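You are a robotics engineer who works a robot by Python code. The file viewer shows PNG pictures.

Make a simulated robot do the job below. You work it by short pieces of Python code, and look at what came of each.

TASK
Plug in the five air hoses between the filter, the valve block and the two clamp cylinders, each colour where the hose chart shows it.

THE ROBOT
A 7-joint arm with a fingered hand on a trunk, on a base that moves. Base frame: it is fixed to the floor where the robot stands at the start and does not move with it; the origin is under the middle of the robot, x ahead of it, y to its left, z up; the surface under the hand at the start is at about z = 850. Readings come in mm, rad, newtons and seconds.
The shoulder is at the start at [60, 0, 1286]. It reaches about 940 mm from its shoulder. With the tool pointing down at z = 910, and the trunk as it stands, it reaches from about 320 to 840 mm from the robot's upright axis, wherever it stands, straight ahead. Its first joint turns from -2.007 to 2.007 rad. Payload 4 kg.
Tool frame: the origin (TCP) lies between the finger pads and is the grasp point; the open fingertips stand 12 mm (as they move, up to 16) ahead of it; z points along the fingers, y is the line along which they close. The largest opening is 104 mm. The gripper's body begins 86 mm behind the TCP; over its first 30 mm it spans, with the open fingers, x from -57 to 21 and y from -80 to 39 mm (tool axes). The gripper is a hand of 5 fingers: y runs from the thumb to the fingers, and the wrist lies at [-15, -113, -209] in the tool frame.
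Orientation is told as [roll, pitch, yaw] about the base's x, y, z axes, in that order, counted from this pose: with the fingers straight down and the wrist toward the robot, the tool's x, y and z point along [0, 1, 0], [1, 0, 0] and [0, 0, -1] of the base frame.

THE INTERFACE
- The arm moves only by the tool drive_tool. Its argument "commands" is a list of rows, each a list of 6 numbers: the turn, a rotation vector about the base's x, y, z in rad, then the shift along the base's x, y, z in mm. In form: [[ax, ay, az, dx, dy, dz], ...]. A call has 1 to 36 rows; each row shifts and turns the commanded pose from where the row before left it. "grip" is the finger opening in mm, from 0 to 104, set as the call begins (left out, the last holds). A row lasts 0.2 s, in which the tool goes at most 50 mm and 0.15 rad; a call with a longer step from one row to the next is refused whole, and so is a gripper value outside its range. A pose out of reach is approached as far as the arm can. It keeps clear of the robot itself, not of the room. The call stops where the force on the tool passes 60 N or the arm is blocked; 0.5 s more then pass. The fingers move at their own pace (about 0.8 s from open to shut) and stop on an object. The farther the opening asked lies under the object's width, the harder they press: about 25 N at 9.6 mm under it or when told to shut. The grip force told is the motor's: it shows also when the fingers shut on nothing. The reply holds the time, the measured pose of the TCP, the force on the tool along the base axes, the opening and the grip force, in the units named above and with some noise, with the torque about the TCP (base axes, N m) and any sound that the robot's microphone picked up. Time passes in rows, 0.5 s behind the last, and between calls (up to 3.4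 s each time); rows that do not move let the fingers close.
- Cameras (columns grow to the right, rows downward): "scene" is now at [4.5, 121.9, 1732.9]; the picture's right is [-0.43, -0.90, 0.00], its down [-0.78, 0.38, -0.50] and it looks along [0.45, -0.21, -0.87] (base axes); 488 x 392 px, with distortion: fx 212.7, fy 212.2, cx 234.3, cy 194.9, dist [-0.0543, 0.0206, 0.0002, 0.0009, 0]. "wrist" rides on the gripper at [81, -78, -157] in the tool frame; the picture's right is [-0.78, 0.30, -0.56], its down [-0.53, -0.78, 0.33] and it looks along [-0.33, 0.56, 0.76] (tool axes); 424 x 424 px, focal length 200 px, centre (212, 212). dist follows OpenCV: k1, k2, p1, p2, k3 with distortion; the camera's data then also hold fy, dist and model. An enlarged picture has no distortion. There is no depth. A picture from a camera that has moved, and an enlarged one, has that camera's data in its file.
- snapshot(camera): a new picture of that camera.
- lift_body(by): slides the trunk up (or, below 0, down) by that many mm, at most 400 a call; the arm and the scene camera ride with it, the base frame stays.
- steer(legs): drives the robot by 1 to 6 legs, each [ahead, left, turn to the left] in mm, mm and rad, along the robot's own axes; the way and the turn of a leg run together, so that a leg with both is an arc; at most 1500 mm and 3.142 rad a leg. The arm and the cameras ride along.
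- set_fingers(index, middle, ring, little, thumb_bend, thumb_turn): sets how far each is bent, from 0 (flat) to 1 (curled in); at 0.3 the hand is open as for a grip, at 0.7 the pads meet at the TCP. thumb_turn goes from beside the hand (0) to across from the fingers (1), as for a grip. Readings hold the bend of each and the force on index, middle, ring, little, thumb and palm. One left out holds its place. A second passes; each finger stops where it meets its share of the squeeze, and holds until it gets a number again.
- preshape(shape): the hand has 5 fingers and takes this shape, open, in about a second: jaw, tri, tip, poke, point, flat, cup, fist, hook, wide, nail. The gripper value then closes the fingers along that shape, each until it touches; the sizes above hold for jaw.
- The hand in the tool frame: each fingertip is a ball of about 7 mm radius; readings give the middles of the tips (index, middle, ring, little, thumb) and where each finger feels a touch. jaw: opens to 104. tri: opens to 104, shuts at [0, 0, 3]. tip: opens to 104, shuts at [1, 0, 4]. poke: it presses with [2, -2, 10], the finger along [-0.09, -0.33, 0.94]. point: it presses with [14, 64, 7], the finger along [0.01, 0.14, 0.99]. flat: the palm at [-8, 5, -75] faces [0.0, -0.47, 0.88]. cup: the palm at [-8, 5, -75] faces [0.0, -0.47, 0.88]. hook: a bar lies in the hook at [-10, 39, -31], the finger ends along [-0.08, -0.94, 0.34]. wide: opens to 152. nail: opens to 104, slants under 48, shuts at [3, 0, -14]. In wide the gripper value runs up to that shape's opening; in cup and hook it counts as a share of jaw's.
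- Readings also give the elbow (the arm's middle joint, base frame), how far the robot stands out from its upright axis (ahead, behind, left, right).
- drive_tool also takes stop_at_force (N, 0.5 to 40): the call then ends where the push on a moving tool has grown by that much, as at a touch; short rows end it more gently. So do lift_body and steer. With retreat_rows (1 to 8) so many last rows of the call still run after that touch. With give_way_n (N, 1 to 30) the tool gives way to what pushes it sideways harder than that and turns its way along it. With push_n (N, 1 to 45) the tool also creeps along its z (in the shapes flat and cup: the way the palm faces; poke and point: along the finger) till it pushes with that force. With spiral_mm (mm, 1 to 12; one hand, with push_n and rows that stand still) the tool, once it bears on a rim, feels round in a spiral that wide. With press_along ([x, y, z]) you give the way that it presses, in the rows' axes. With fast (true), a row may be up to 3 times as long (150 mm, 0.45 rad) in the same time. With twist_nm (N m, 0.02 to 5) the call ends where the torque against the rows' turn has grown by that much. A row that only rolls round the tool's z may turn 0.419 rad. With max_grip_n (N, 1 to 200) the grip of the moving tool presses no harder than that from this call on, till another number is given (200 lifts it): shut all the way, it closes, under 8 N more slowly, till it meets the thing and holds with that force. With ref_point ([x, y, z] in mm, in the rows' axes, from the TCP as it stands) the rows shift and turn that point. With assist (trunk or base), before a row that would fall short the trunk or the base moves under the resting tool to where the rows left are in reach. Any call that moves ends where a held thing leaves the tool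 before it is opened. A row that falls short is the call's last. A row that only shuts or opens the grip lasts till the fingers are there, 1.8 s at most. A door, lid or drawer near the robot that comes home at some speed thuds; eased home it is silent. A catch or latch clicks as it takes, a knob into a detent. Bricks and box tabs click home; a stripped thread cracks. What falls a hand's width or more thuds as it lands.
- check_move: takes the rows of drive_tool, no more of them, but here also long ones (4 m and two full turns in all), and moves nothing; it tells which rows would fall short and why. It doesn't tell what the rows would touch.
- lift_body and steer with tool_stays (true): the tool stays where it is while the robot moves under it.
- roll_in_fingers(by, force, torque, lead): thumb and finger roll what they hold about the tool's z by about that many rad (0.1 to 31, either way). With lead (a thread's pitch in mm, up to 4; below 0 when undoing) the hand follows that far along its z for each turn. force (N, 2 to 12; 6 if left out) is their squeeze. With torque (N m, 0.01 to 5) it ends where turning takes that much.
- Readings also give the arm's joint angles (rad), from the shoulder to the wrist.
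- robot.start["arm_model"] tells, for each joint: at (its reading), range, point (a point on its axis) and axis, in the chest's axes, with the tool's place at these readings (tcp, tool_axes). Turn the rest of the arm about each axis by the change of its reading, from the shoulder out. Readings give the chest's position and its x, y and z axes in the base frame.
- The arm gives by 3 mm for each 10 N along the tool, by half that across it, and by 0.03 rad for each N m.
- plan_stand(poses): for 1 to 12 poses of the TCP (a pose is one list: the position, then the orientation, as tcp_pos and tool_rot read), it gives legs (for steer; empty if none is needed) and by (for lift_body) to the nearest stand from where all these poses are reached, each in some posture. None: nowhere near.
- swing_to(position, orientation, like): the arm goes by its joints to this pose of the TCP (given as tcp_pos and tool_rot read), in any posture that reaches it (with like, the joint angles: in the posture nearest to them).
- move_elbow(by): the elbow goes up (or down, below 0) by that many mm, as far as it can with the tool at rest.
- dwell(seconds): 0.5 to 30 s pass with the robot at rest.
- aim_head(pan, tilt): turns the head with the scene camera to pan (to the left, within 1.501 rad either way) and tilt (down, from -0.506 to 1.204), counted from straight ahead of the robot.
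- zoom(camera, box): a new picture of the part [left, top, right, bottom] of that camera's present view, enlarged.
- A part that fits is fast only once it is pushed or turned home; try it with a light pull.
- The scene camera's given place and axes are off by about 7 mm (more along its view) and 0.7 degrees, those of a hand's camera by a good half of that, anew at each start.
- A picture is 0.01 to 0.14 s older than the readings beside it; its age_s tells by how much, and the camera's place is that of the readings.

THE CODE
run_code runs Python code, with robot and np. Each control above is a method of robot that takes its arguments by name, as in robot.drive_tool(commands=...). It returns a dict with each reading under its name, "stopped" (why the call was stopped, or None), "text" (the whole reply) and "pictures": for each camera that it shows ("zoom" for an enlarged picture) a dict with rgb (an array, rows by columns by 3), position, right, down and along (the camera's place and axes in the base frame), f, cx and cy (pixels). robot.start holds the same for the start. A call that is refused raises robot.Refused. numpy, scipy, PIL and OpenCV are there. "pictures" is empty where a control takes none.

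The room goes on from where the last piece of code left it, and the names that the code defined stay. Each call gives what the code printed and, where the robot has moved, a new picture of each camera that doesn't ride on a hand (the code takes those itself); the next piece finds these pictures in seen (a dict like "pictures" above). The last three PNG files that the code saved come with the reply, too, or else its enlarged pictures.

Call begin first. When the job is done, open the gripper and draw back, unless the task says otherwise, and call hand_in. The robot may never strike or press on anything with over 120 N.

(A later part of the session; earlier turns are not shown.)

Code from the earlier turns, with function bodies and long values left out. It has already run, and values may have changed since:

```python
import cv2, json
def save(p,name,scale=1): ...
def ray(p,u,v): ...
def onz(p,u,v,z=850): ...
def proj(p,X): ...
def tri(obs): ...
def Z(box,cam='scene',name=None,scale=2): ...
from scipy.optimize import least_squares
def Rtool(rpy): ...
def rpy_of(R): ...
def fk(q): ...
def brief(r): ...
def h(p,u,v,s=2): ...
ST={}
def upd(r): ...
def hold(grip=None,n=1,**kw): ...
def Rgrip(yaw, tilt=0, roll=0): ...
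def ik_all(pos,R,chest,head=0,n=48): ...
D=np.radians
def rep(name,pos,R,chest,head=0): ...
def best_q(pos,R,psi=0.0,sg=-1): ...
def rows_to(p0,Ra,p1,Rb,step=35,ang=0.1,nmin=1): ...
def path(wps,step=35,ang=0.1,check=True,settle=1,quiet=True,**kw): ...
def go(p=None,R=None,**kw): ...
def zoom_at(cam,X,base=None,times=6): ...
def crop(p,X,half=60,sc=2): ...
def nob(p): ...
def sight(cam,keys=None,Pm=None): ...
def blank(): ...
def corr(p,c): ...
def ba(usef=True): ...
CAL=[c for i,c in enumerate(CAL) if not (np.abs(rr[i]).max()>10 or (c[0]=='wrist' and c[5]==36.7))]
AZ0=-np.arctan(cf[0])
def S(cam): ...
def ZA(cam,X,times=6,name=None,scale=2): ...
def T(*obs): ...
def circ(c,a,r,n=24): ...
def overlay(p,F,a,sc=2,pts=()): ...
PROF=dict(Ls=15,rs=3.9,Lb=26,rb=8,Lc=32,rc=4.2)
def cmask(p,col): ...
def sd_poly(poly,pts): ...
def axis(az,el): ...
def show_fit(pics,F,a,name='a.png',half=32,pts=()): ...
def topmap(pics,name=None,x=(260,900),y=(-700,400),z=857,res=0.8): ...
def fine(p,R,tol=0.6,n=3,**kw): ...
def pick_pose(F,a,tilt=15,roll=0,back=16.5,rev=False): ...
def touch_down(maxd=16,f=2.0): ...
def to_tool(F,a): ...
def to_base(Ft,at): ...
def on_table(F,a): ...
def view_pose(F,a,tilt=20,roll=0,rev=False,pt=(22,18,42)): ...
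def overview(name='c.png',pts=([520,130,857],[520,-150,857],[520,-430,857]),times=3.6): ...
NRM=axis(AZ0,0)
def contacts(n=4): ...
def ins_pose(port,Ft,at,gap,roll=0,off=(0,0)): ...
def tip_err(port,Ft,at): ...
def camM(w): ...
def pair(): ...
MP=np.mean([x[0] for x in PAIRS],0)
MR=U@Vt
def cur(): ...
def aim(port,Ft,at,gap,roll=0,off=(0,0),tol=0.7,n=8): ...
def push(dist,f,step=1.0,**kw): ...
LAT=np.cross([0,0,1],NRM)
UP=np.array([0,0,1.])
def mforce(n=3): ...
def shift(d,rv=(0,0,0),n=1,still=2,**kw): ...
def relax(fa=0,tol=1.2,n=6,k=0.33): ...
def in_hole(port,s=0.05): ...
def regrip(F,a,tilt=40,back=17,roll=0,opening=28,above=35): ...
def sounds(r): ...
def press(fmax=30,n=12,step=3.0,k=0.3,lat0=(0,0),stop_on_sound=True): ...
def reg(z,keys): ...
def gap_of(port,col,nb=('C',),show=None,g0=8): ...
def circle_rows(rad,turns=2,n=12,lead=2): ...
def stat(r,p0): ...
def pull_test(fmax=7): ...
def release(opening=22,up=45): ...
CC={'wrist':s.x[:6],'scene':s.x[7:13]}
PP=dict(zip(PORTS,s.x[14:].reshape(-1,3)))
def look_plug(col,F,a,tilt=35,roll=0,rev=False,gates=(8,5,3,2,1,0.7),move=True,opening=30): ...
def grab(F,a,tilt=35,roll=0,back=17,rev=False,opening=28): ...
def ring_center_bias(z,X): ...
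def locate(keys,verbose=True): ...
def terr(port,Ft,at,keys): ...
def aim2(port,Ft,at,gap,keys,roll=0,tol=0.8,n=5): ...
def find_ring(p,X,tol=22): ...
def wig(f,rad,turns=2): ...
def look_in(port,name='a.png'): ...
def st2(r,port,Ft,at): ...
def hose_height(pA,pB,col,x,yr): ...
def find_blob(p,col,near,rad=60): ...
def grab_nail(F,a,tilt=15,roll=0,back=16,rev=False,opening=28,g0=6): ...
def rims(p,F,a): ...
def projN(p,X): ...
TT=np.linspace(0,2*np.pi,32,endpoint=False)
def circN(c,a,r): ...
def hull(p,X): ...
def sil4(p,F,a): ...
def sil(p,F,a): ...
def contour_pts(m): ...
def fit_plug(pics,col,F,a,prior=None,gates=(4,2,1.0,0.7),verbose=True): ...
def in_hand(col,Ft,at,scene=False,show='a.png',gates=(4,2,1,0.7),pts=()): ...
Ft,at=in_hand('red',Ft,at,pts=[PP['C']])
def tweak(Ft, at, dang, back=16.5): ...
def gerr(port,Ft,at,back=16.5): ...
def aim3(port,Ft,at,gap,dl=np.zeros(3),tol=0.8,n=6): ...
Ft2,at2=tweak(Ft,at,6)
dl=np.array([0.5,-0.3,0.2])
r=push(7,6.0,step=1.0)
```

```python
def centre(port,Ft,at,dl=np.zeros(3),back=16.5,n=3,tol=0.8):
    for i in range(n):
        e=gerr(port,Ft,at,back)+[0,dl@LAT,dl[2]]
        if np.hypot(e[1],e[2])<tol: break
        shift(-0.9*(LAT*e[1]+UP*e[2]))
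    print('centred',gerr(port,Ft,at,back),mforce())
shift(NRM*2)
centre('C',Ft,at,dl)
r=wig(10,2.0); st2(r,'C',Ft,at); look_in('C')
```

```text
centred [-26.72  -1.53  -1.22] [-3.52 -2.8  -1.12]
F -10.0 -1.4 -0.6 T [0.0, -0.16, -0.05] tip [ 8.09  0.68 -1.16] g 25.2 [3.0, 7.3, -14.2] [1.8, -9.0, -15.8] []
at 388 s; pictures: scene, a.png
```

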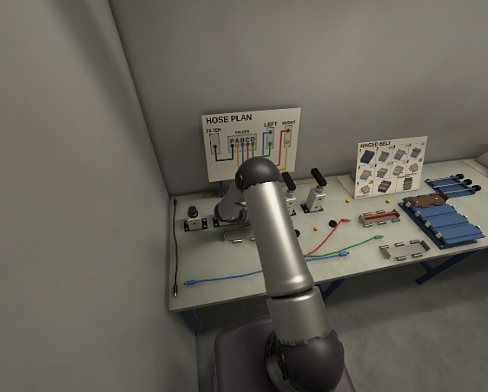

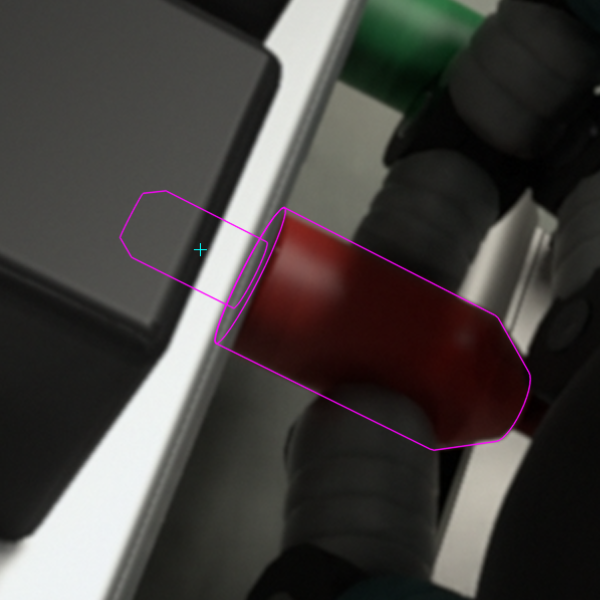

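```python
def snapped(r): return 'snap' in r['text']
for i in range(3):
    r=wig(16,3.0); st2(r,'C',Ft,at)
    if snapped(r) or tip_err('C',Ft,at)[0]>17 or r['stopped']: break
look_in('C')
```

```text
F -15.5 -1.8 -0.9 T [-0.03, -0.22, -0.1] tip [14.73  1.58 -2.41] g 24.6 [4.5, 7.8, -14.1] [2.4, -9.0, -16.3] ['heard: snap']
at 394 s; pictures: scene, a.png
```

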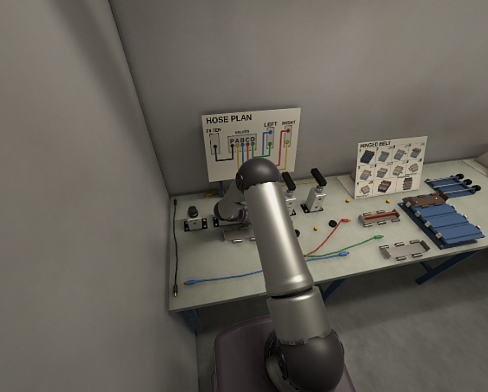

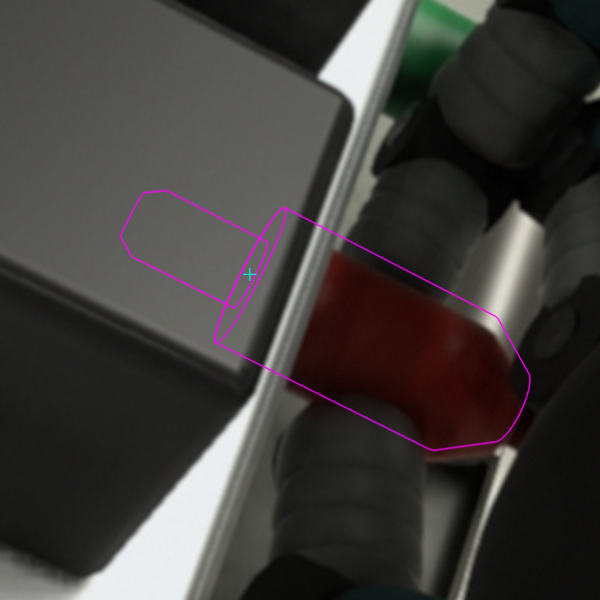

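```python
pull_test()
release(opening=23)
go([540,10,985],Rgrip(D(45),D(20)),settle=3)
save(S('wrist'),'a.png',2)
ZA('wrist',PP['C']-NRM*15,4,'b.png')
```

```text
relaxed [-0.97 -0.75 -1.31] [-0.03, 0.0, 0.01]
pull 9.1 N, moved -0.6 []
relaxed [-0.78  0.55  0.33] [0.0, -0.03, -0.08]
open [-1.31, 4.4, 1.24] [9.0, 0.0, 0.0, 0.1, 0.0, 0.0]
at 410 s; pictures: scene, a.png, b.png
```

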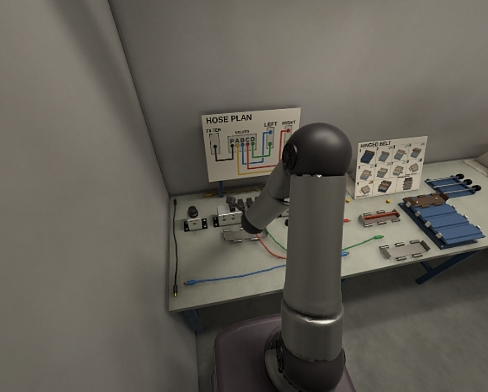

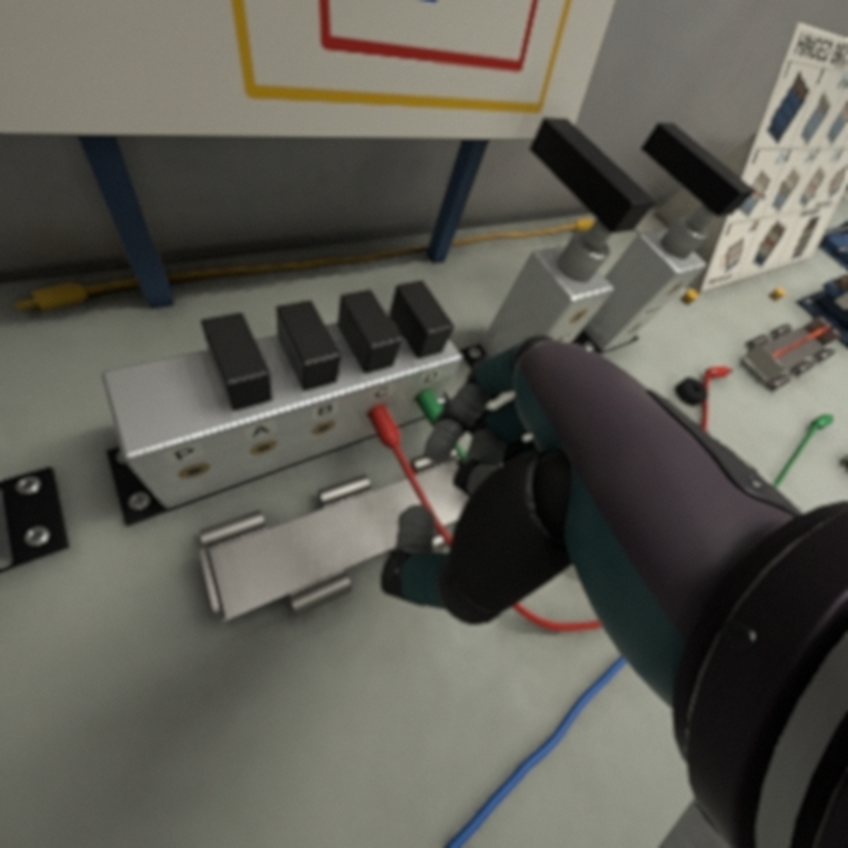

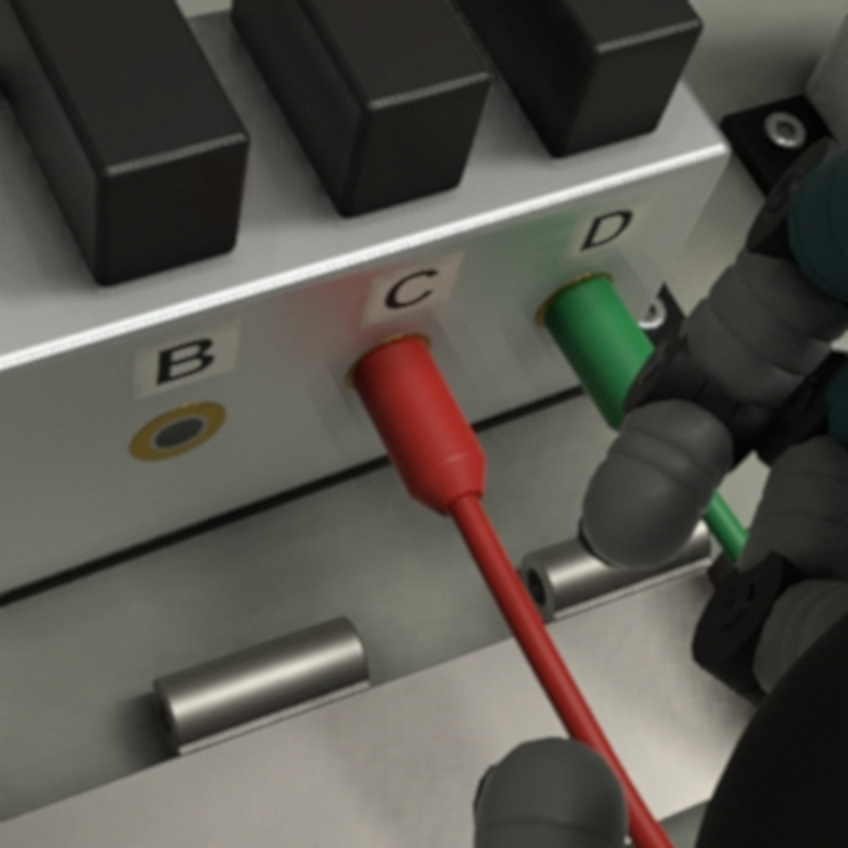

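```python
go([420,180,970],Rgrip(D(80),D(25)))
Fb,ab=look_plug('blue',np.array([369,277,859.]),axis(D(91),0.04),tilt=25)
print(ST['joint angles'],ST['elbow'])
overview('b.png')
```

```text
off by 4.0 0.011
t:412.4 | stopped:None | tcp_pos:[419.1, 180.7, 968.1] | tool_rot:[0.434, 0.009, -0.178] | force:[-0.2, 0.5, 0.0] | ft_torque:[0.04, -0.01, -0.02] | width:25.3 | grip_force:0.1 | finger forces:[0.1, 0.0, 0.0, 0.0, 0.0, 0.0] | joint angles:[0.073, 0.738, 0.499, 2.386, 0.333, -0.724, 0.162] | elbow:[293.2, -13.1, 1483.3] | robot x, y, heading:[2.8, 0.3, 0.002] | chest position:[1.8, 0.9, 1224.8]
  >> joints allow a turn about the tool's z of: [5.585, -6.109]
fit F [367.7 275.8 858.9] az 93.0 el 1.7 n [122, 281] rms [0.3, 0.15]
[-0.087, 1.068, 0.463, 2.381, 0.183, -1.026, 0.14] [366.1, 25.4, 1397.4]
at 415 s; pictures: scene, a.png, b.png
```

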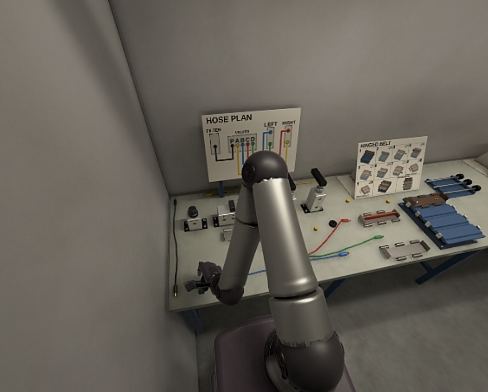

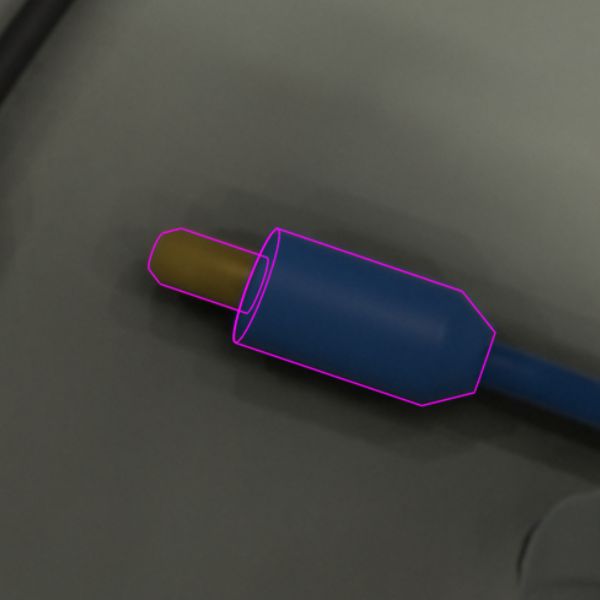

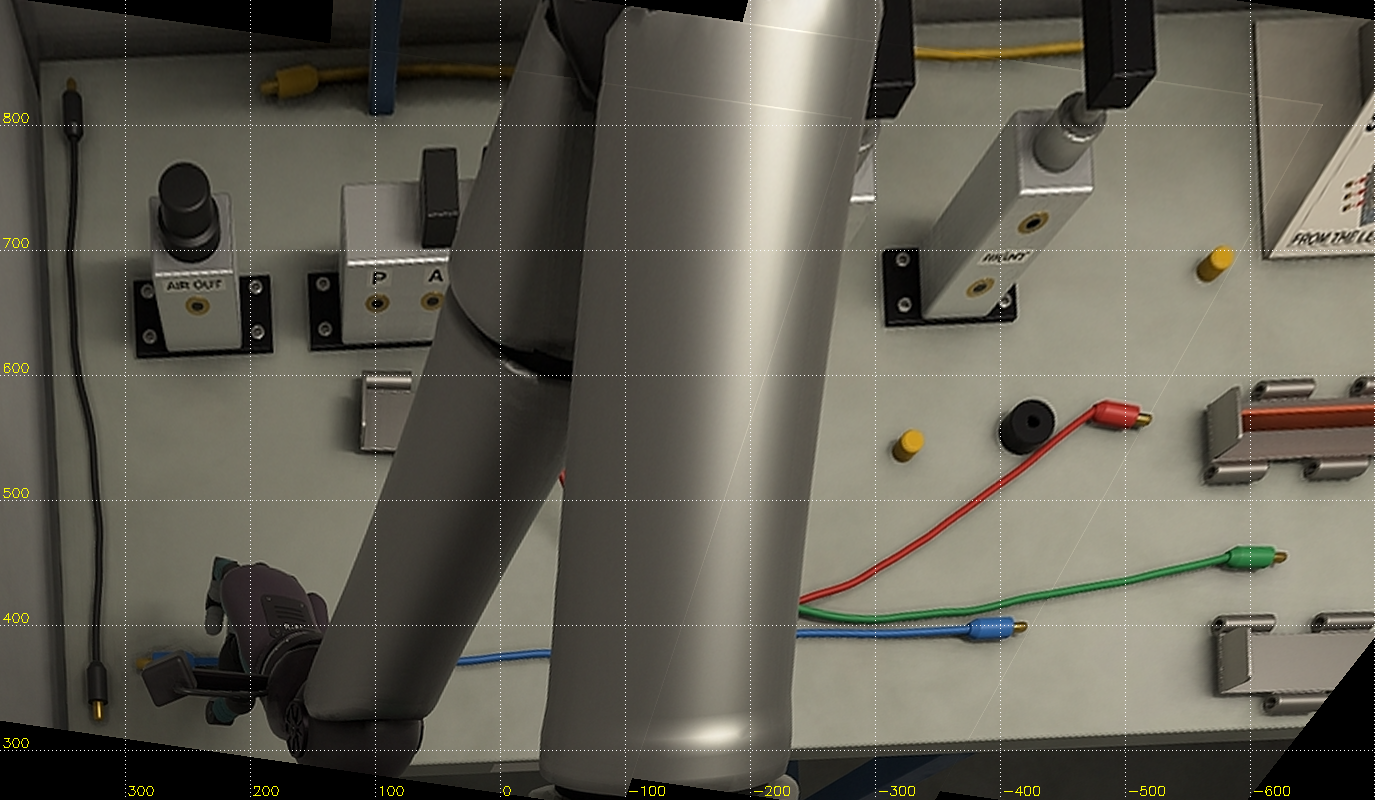

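```python
Ft,at=grab_nail(Fb,ab,tilt=25)
r=hold(0,5,max_grip_n=200); print(r['width'],r['grip_force'],r.get('touch'),r['stopped'])
Ft,at=in_hand('blue',Ft,at,show='b.png')
r=path([([400,235,915],Rgrip(D(70),D(25))),([470,160,925],Rgrip(D(35),D(25))),([530,60,925],Rgrip(D(10),D(25))),([555,18,905],Rgrip(AZ0,D(25),D(-8)))],step=20,ang=0.08,settle=2); brief(r)
Ft,at=in_hand('blue',Ft,at)
save(S('wrist'),'c.png',2)
```

```text
touch z [368.5, 262.1, 844.9] mid z 860.2869147284051 None True
closed [368.7, 263.0, 845.3] 10.0 5.9 [[1.9, 8.3, -11.9], None, None, None, [2.3, -9.2, -15.5]] [2.7, 11.1, -12.9] [3.1, -13.7, -14.1]
lifted 9.8 5.5 [[2.5, 7.1, -12.5], None, None, None, [3.2, -8.6, -15.5]] None
7.9 25.1 [[2.6, 6.1, -13.6], None, None, None, [2.9, -8.3, -15.5]] None
fit F [365.9 276.  871.9] az 94.9 el 0.4 n [253, 460] rms [0.13, 0.17]
tool F [17.96 -1.34 -7.76] tip [30.65 -1.82 -1.87] pitch 24.9 yaw -1.9 grip back 16.3 axis-mid [-0.02  0.11  0.04] contacts [[3.2, 7.0, -14.4], [3.1, -8.8, -14.9]]
off by 5.1 0.01
t:431.4 | stopped:None | tcp_pos:[559.0, 15.2, 903.7] | tool_rot:[0.437, -0.149, -1.535] | force:[-0.5, -0.6, -1.4] | ft_torque:[0.02, 0.02, 0.02] | width:7.8 | grip_force:25.3 | finger forces:[23.6, 0.0, 0.1, 0.0, 23.8, 0.0] | joint angles:[-0.01, 1.119, 0.44, 1.761, 1.449, -1.225, 0.148] | elbow:[376.8, 5.0, 1376.7] | robot x, y, heading:[2.8, 0.3, 0.002] | chest position:[2.7, 0.8, 1224.6]
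  >> mean force: [0.6, 0.16, -0.54]
  >> touch: [[3.7, 7.0, -13.8], -, -, -, [2.8, -9.4, -15.4]]
  >> joints allow a turn about the tool's z of: [4.189, -6.283]
t:431.4 | stopped:None | tcp_pos:[559.0, 15.2, 903.7] | tool_rot:[0.437, -0.149, -1.535] | force:[-0.5, -0.6, -1.4] | ft_torque:[0.02, 0.02, 0.02] | width:7.8 | grip_force:25.3 | finger forces:[23.6, 0.0, 0.1, 0.0, 23.8, 0.0] | joint angles:[-0.01, 1.119, 0.44, 1.761, 1.449, -1.225, 0.148] | elbow:[376.8, 5.0, 1376.7] | robot x, y, heading:[2.8, 0.3, 0.002] | chest position:[2.7, 0.8, 1224.6]
  >> mean force: [0.6, 0.16, -0.54]
  >> touch: [[3.7, 7.0, -13.8], -, -, -, [2.8, -9.4, -15.4]]
  >> joints allow a turn about the tool's z of: [4.189, -6.283]
fit F [572.5  20.4 917.2] az 3.4 el -0.0 n [250, 447] rms [0.22, 0.38]
tool F [17.96 -1.16 -7.71] tip [30.65 -1.47 -1.81] pitch 25.0 yaw -1.3 grip back 16.3 axis-mid [ 0.12  0.23 -0.24] contacts [[2.9, 7.2, -14.1], [3.2, -9.3, -14.6]]
at 432 s; pictures: scene, b.png, a.png, c.png
```

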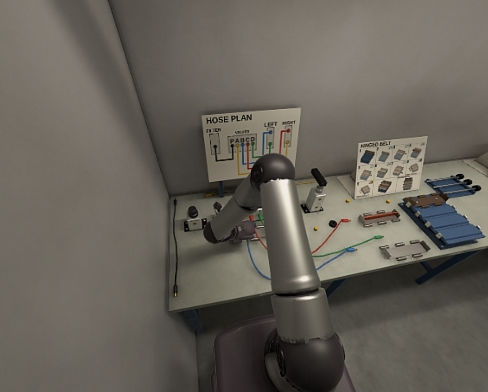

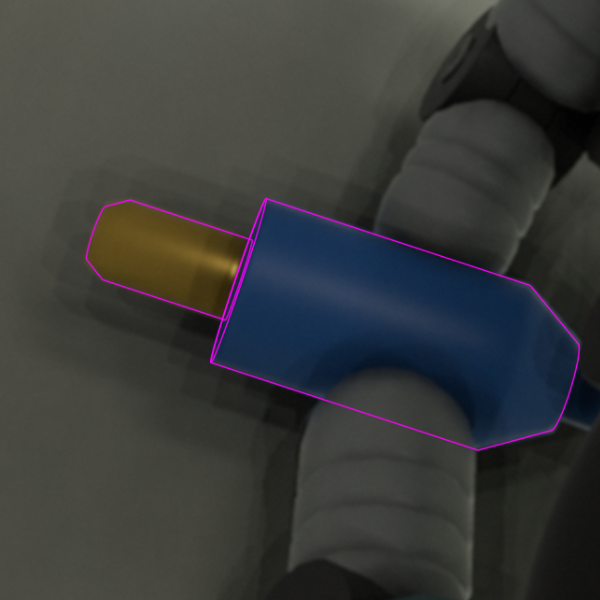

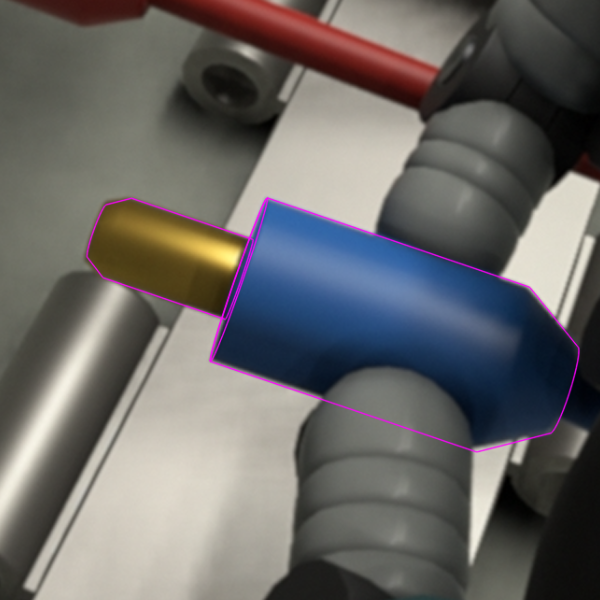

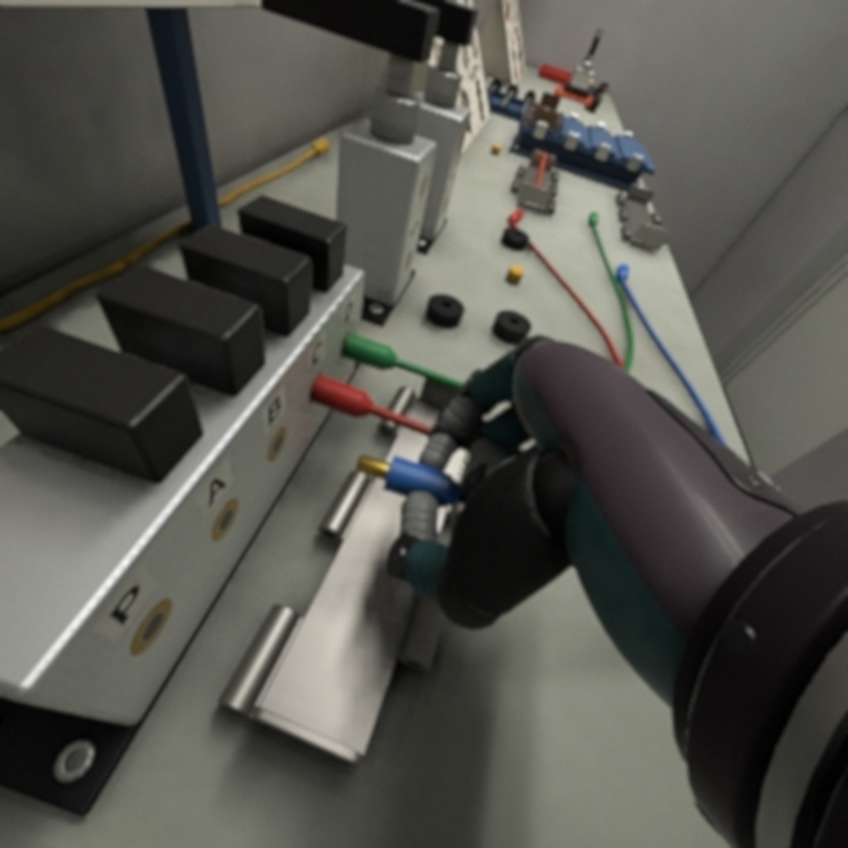

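```python
def approach(port,col,Ft,at,keys,roll=-8):
    p,R=ins_pose(port,Ft,at,30,roll); go(p,R,step=10,settle=2)
    dls=[locate(keys)]
    p,R=ins_pose(port,Ft,at,18,roll); r=go(p,R,step=3,settle=2,stop_at_force=3)
    Ft,at=in_hand(col,Ft,at,show='b.png'); dls.append(locate(keys))
    dls=[d for d in dls if np.any(d)]; dl=np.mean(dls,0) if dls else np.zeros(3)
    p,R=ins_pose(port,Ft,at,9,roll); r=go(p-dl,R,step=3,settle=2,stop_at_force=3)
    aim3(port,Ft,at,4,dl)
    r=push(11,4.0,step=1.0); st2(r,port,Ft,at); print('dl',dl,'G',gerr(port,Ft,at)); look_in(port)
    return Ft,at,dl
Ft,at,dl=approach('B','blue',Ft,at,['B','A','P'])
```

```text
located ['B', 'A', 'P'] [1.56 0.67 0.58] [ 0.6 -0.  -1.3] res 0.11
fit F [594.7  18.4 900.3] az 2.6 el -0.4 n [252, 454] rms [0.18, 0.34]
tool F [18.06 -1.23 -7.87] tip [30.73 -1.6  -1.93] pitch 25.1 yaw -1.6 grip back 16.7 axis-mid [ 0.34  0.32 -0.71] contacts [[2.8, 6.8, -13.7], [2.5, -9.0, -14.7]]
located ['B', 'A', 'P'] [ 0.86 -0.77  0.53] [ 0.7 -0.  -2. ] res 0.12
aim3 4 [ 0.05  0.3  -0.7 ]
push 11 stop [-1.9, 0.8, -0.6] [-0.02, -0.02, 0.03] w 7.9 25.1 [[3.0, 6.1, -14.3], None, None, None, [3.6, -9.1, -15.2]] []
F -1.9 0.9 -0.6 T [-0.02, -0.02, 0.03] tip [2.98 0.58 0.79] g 25.1 [3.0, 6.1, -14.3] [3.6, -9.1, -15.2] ["stopped in row 11: the force on the tool changed by as much as was asked; the commanded pose now lies on the row's line, as far along as the tool got"]
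dl [ 1.21 -0.05  0.56] G [-27.52   0.66   0.69]
at 443 s; pictures: scene, b.png, a.png
```

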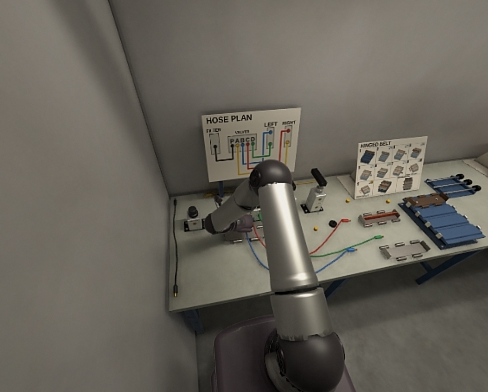

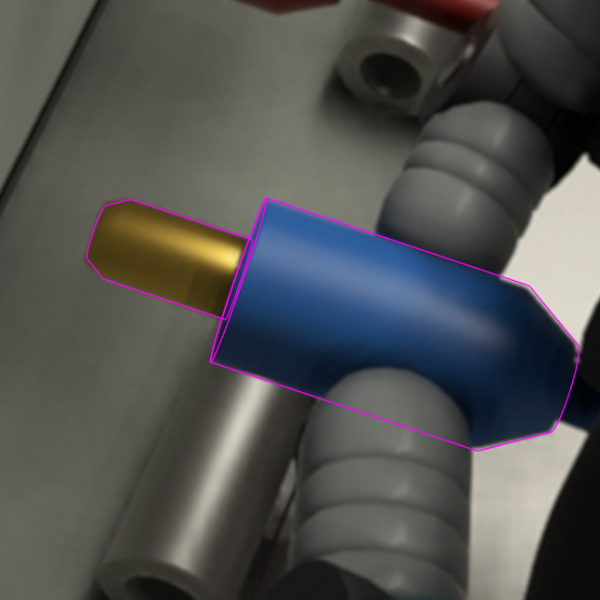

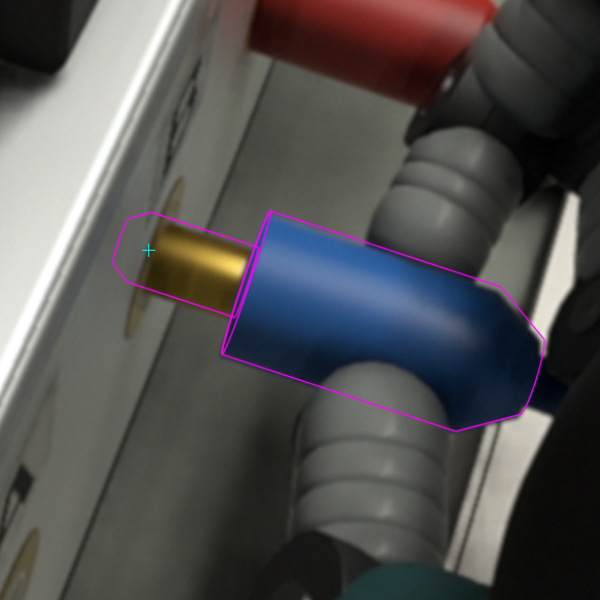

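```python
def home(port,Ft,at):
    r=wig(10,1.8,1); st2(r,port,Ft,at)
    for i in range(3):
        if snapped(r) or tip_err(port,Ft,at)[0]>17.5 or r['stopped'] or r['width']<5: break
        r=wig(16,2.8); st2(r,port,Ft,at)
    look_in(port); return snapped(r)
ok=home('B',Ft,at); print(ok)
```

```text
F -9.8 0.6 0.7 T [-0.01, -0.16, -0.04] tip [ 7.96  0.77 -0.16] g 24.9 [3.1, 6.0, -14.1] [1.6, -9.7, -14.2] []
F -16.4 0.1 1.4 T [-0.02, -0.22, 0.02] tip [15.36 -1.13  0.06] g 25.5 [4.0, 6.0, -14.1] [2.7, -9.2, -15.8] ['heard: snap']
True
at 453 s; pictures: scene, a.png
```

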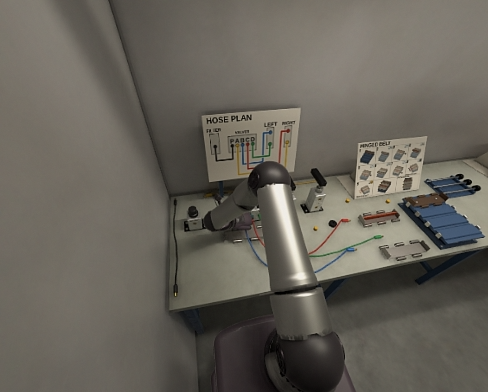

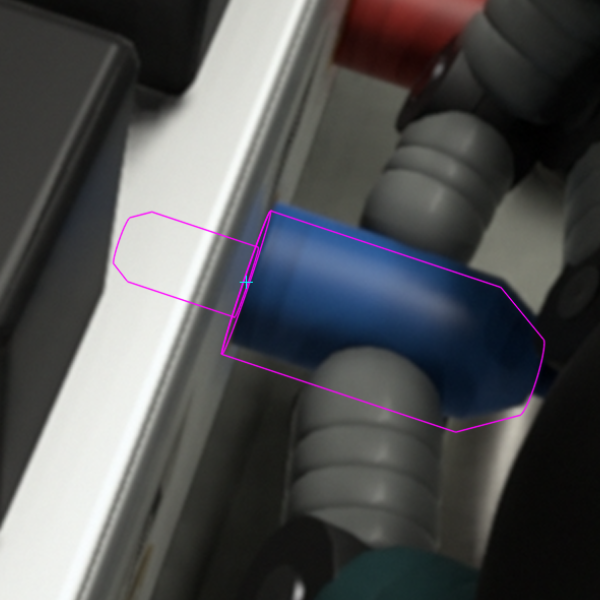

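```python
def release2(opening=19,back=24,up=55):
    relax(tol=2.0); r=hold(opening,4); print('open',r['mean force'],r['finger forces'],r['width'])
    p,R=cur(); r=go(p-NRM*back,R,step=4,settle=1,stop_at_force=6); print(r['force'],r['finger forces'])
    p,R=cur(); r=go(p-NRM*8+[0,0,up],R,step=10,grip=24); return r
pull_test(); release2()
go([520,130,1000],Rgrip(D(60),D(20)),settle=3)
ZA('wrist',PP['C']-NRM*15,3,'a.png')
go([470,200,1080],Rgrip(D(80),D(10)),settle=3)
save(S('wrist'),'b.png',2); print(ST['elbow'],ST['joint angles'])
```

```text
relaxed [-1.25 -0.04 -1.54] [-0.05, -0.01, 0.06]
pull 8.4 N, moved -1.6 []
relaxed [ 1.48  0.06 -0.86] [0.02, 0.04, -0.02]
open [0.13, 1.67, 0.32] [2.8, 0.1, 0.0, 0.1, 0.0, 0.0] 17.3
[-0.2, 1.0, -0.1] [0.1, 0.0, 0.0, 0.0, 0.0, 0.0]
off by 5.9 0.005
t:471.8 | stopped:None | tcp_pos:[516.5, 134.7, 999.9] | tool_rot:[0.346, 0.002, -0.524] | force:[0.0, -0.6, 0.3] | ft_torque:[-0.02, 0.0, 0.02] | width:23.2 | grip_force:0.0 | finger forces:[0.0, 0.0, 0.0, 0.1, 0.0, 0.0] | joint angles:[0.148, 0.696, 0.579, 2.133, 1.016, -0.649, -0.305] | elbow:[282.9, -30.8, 1493.2] | robot x, y, heading:[2.8, 0.3, 0.002] | chest position:[1.3, 0.2, 1224.4]
  >> mean force: [-0.33, 0.24, 0.12]
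  >> joints allow a turn about the tool's z of: [5.411, -4.538]
off by 5.0 0.005
t:473.2 | stopped:None | tcp_pos:[471.3, 196.1, 1081.9] | tool_rot:[0.174, -0.005, -0.175] | force:[-0.4, 0.4, 0.6] | ft_torque:[0.04, 0.02, -0.01] | width:23.2 | grip_force:0.1 | finger forces:[0.0, 0.0, 0.0, 0.1, 0.0, 0.0] | joint angles:[0.033, 0.387, 0.628, 2.135, 1.62, -0.49, -1.073] | elbow:[193.2, -2.5, 1546.4] | robot x, y, heading:[2.8, 0.3, 0.002] | chest position:[0.9, 0.4, 1224.4]
  >> mean force: [-0.1, 0.31, -0.05]
  >> joints allow a turn about the tool's z of: [5.411, -4.363]
[193.2, -2.5, 1546.4] [0.033, 0.387, 0.628, 2.135, 1.62, -0.49, -1.073]
at 473 s; pictures: scene, a.png, b.png
```

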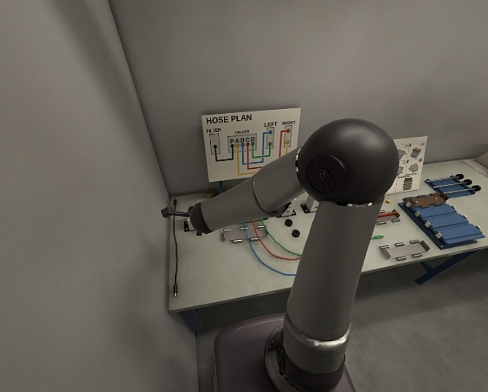

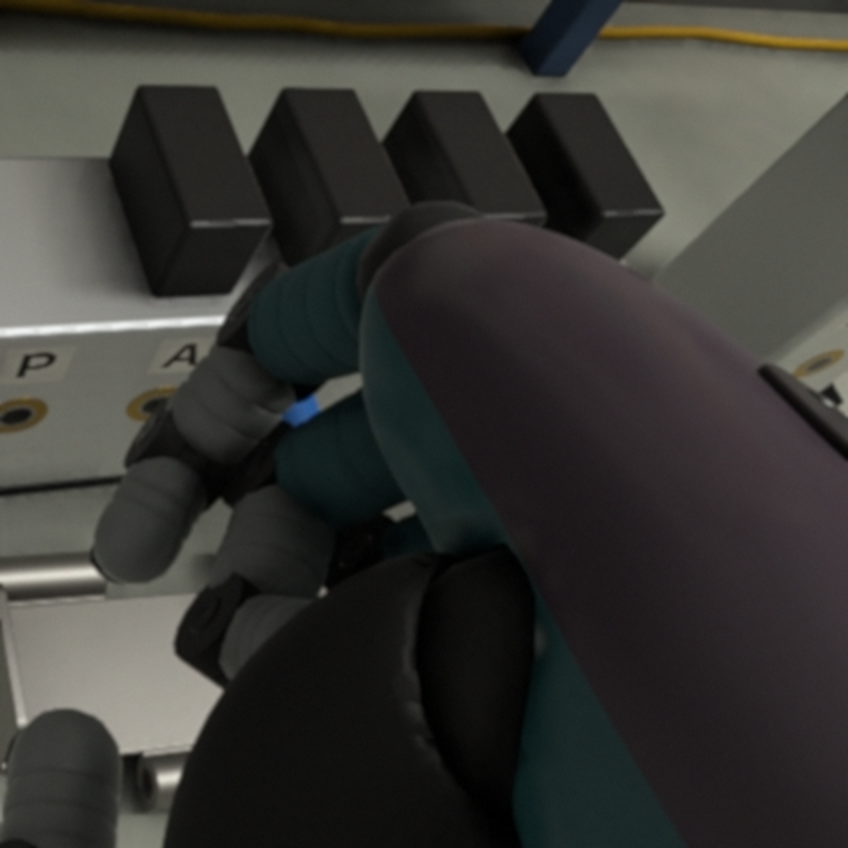

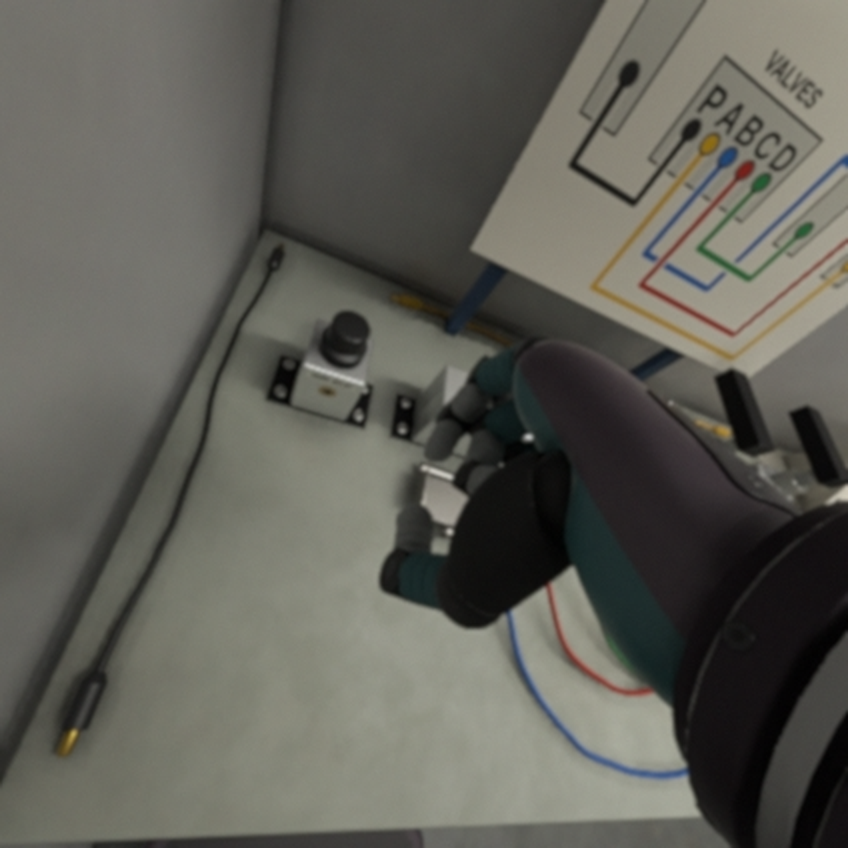

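```python
zwl=S('wrist')
go([450,150,1090],Rgrip(D(60),D(10)))
r=upd(robot.steer(legs=[[50,-300,0]])); brief(r)
r=upd(robot.aim_head(pan=-0.2,tilt=0.85))
n2=len(CAL); sight('scene',['F','P','A','LU','LL','RU','RL'],PP); sight('wrist',['F','P','A','LU','LL','RU','RL'],PP)
for cam,k,p,u,v,t in CAL[n2:]:
    q=corr(p,CC[cam]); d=(PP[k]-q['position'])@q['along']; print(cam,k,(np.array([u,v])-proj(q,PP[k]))*d/q['f'],round(d))
CAL=CAL[:n2]
overview('a.png',pts=([520,50,857],[520,-250,857],[520,-550,857]))
```

```text
t:476.7 | stopped:None | tcp_pos:[498.9, -157.0, 1088.2] | tool_rot:[0.176, -0.002, -0.53] | force:[-0.5, 1.0, -0.2] | ft_torque:[0.02, 0.0, -0.03] | width:23.2 | grip_force:0.1 | finger forces:[0.0, 0.0, 0.1, 0.1, 0.0, 0.0] | joint angles:[0.014, 0.309, 0.623, 2.201, 1.78, -0.672, -0.89] | elbow:[214.6, -307.1, 1558.0] | robot x, y, heading:[47.8, -305.5, -0.007] | chest position:[48.7, -303.2, 1224.7]
scene ['F(7)', 'P(7)', 'A(7)']
wrist ['LU(7)', 'LL(7)']
scene F [-0.65 -0.25] 888
scene P [-0.17 -0.37] 914
scene A [-0.29 -0.32] 920
wrist LU [-0.16  0.46] 374
wrist LL [-0.27  0.51] 422
at 478 s; pictures: scene, a.png
```

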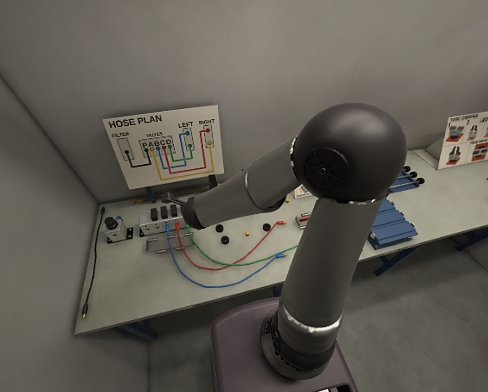

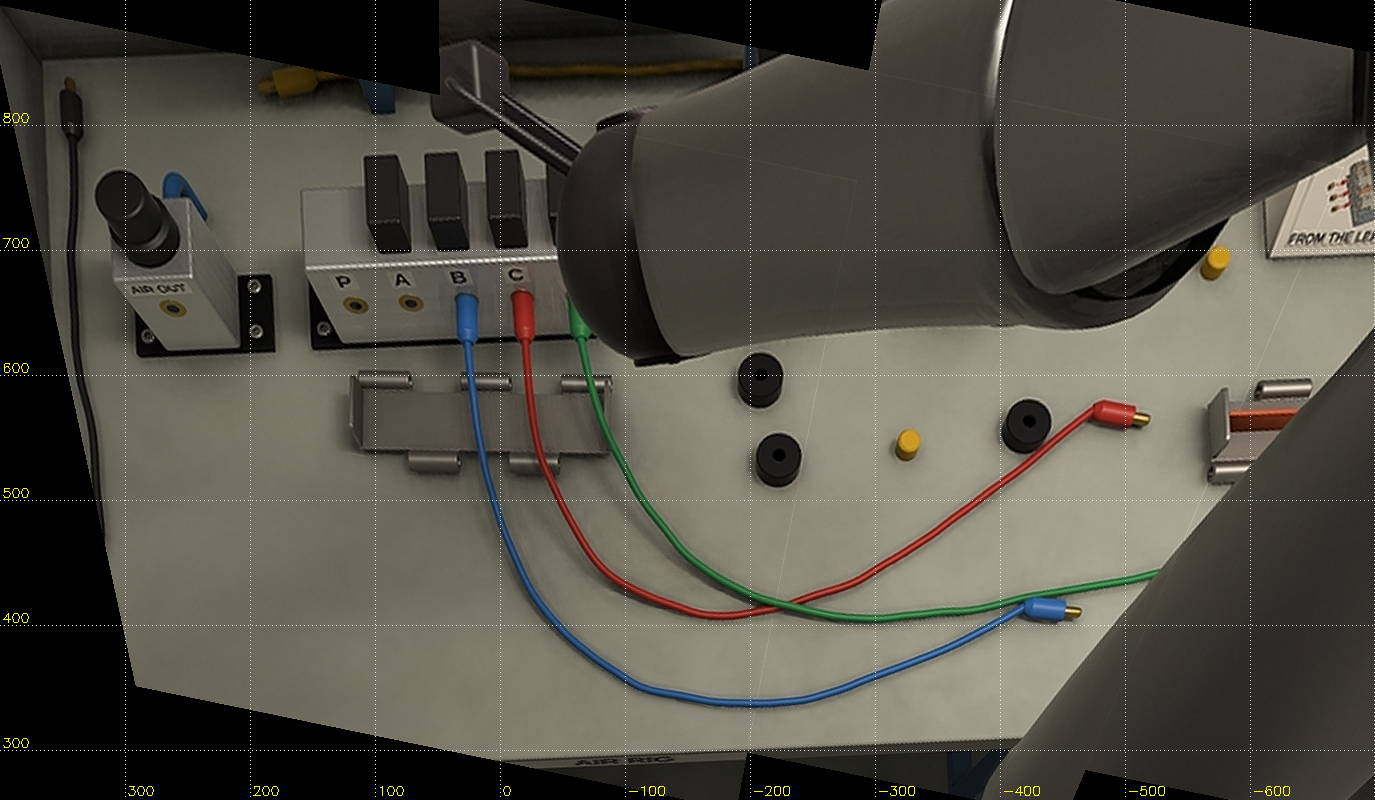

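```python
r=path([([480,-400,1050],Rgrip(D(0),D(20))),([460,-520,1000],Rgrip(D(-50),D(22))),([450,-570,970],Rgrip(D(-92),D(25)))],settle=2); brief(r)
Fg,ag=look_plug('green',np.array([455,-619,859.]),axis(D(-92),0.03),tilt=25)
brief(ST|{'text':''})
z=ZA('wrist',[455,-600,858],1.6); topmap([z],'b.png',x=(340,580),y=(-700,-480),res=0.3)
```

```text
t:484.4 | stopped:None | tcp_pos:[450.9, -570.2, 970.2] | tool_rot:[0.437, -0.007, 3.104] | force:[0.5, -0.4, -0.1] | ft_torque:[-0.03, 0.02, -0.03] | width:23.2 | grip_force:0.1 | finger forces:[0.0, 0.0, 0.1, 0.0, 0.0, 0.0] | joint angles:[0.431, 0.934, 0.127, 1.573, 2.494, -1.311, 0.244] | elbow:[360.6, -425.0, 1433.5] | robot x, y, heading:[47.9, -306.0, -0.007] | chest position:[50.2, -306.0, 1225.3]
  >> mean force: [0.26, 0.51, 0.03]
  >> joints allow a turn about the tool's z of: [3.142, -3.665]
off by 4.3 0.007
t:485.3 | stopped:None | tcp_pos:[471.9, -569.9, 923.2] | tool_rot:[0.438, -0.002, 3.109] | force:[-1.0, -0.2, 0.6] | ft_torque:[0.02, 0.03, 0.0] | width:30.2 | grip_force:0.1 | finger forces:[0.0, 0.0, 0.1, 0.1, 0.1, 0.1] | joint angles:[0.41, 1.068, 0.127, 1.468, 2.478, -1.286, 0.272] | elbow:[389.6, -429.0, 1392.8] | robot x, y, heading:[47.9, -306.0, -0.007] | chest position:[50.5, -306.0, 1225.3]
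  >> joints allow a turn about the tool's z of: [2.967, -3.665]
fit F [ 453.1 -610.6  859. ] az -89.4 el 1.8 n [116, 268] rms [0.35, 0.34]
t:486.1 | stopped:None | tcp_pos:[474.7, -572.7, 898.8] | tool_rot:[0.438, -0.002, 3.101] | force:[0.3, 0.6, 0.2] | ft_torque:[-0.01, 0.05, 0.01] | width:30.3 | grip_force:0.0 | finger forces:[0.1, 0.0, 0.1, 0.0, 0.0, 0.0] | joint angles:[0.412, 1.136, 0.124, 1.417, 2.473, -1.272, 0.283] | elbow:[397.7, -435.4, 1371.6] | robot x, y, heading:[47.9, -306.0, -0.007] | chest position:[50.3, -305.9, 1225.3]
  >>
at 486 s; pictures: scene, a.png, b.png
```

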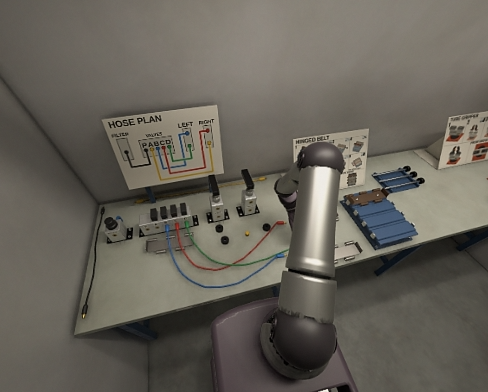

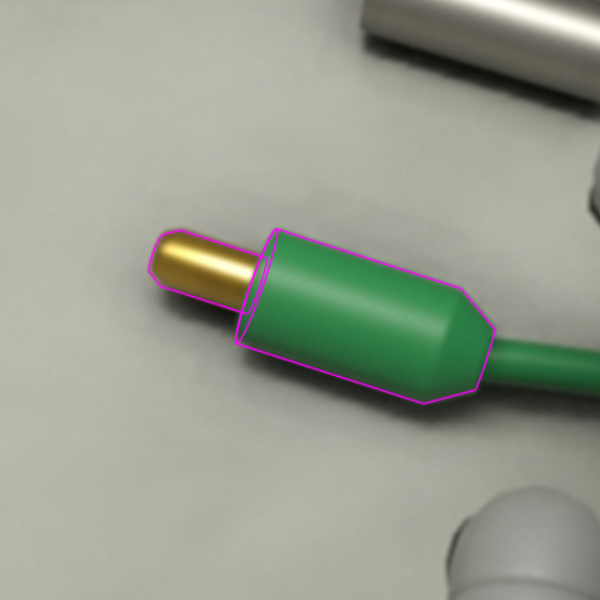

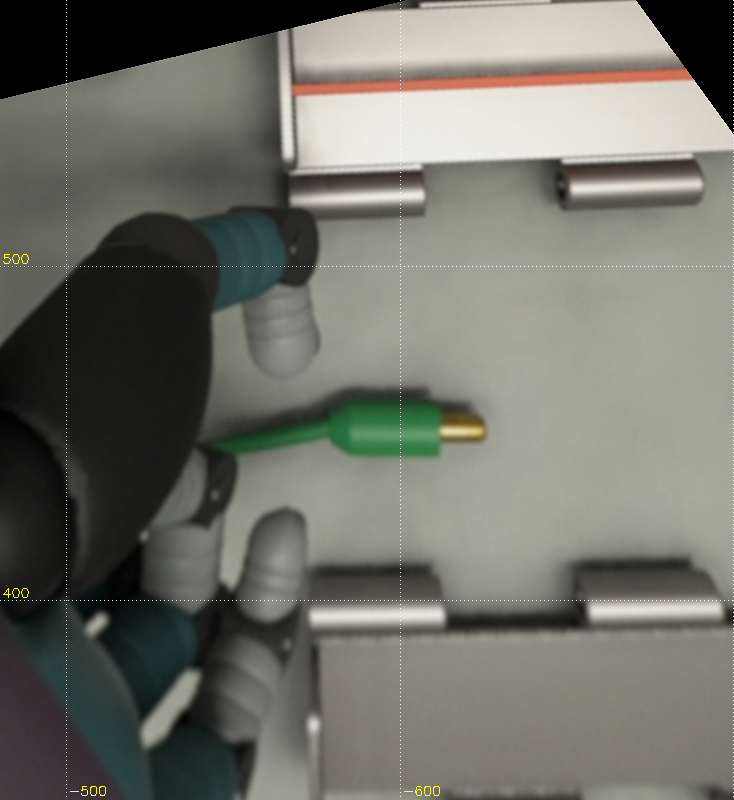

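```python
Ft,at=grab_nail(Fg,ag,tilt=25,opening=26)
r=hold(0,5,max_grip_n=200); print(r['width'],r['grip_force'],r.get('touch'),r['stopped'])
Ft,at=in_hand('green',Ft,at)
r=path([([450,-580,915],Rgrip(D(-85),D(25)))],step=12,settle=2)
save(S('wrist'),'b.png',2)
```

```text
touch z [453.9, -599.0, 844.8] mid z 858.8361682019815 [None, [-8.6, 0.9, -24.0], None, None, None] True
closed [454.7, -597.6, 844.0] 10.1 5.8 [[2.3, 8.0, -12.7], None, None, None, [2.7, -9.0, -14.8]] [2.6, 11.3, -13.1] [2.6, -14.0, -15.9]
lifted 9.4 5.6 [[3.1, 7.5, -12.5], None, None, None, [2.9, -8.5, -14.9]] None
7.6 25.0 [[3.4, 7.4, -12.9], None, None, None, [2.9, -9.3, -15.2]] None
fit F [ 454.9 -611.7  871.1] az -86.1 el 0.2 n [255, 453] rms [0.17, 0.26]
tool F [17.4  -1.74 -7.6 ] tip [30.07 -2.56 -1.69] pitch 25.0 yaw -3.4 grip back 15.8 axis-mid [ 0.03  0.2  -0.03] contacts [[3.2, 7.3, -13.4], [2.9, -9.3, -15.0]]
at 499 s; pictures: scene, a.png, b.png
```

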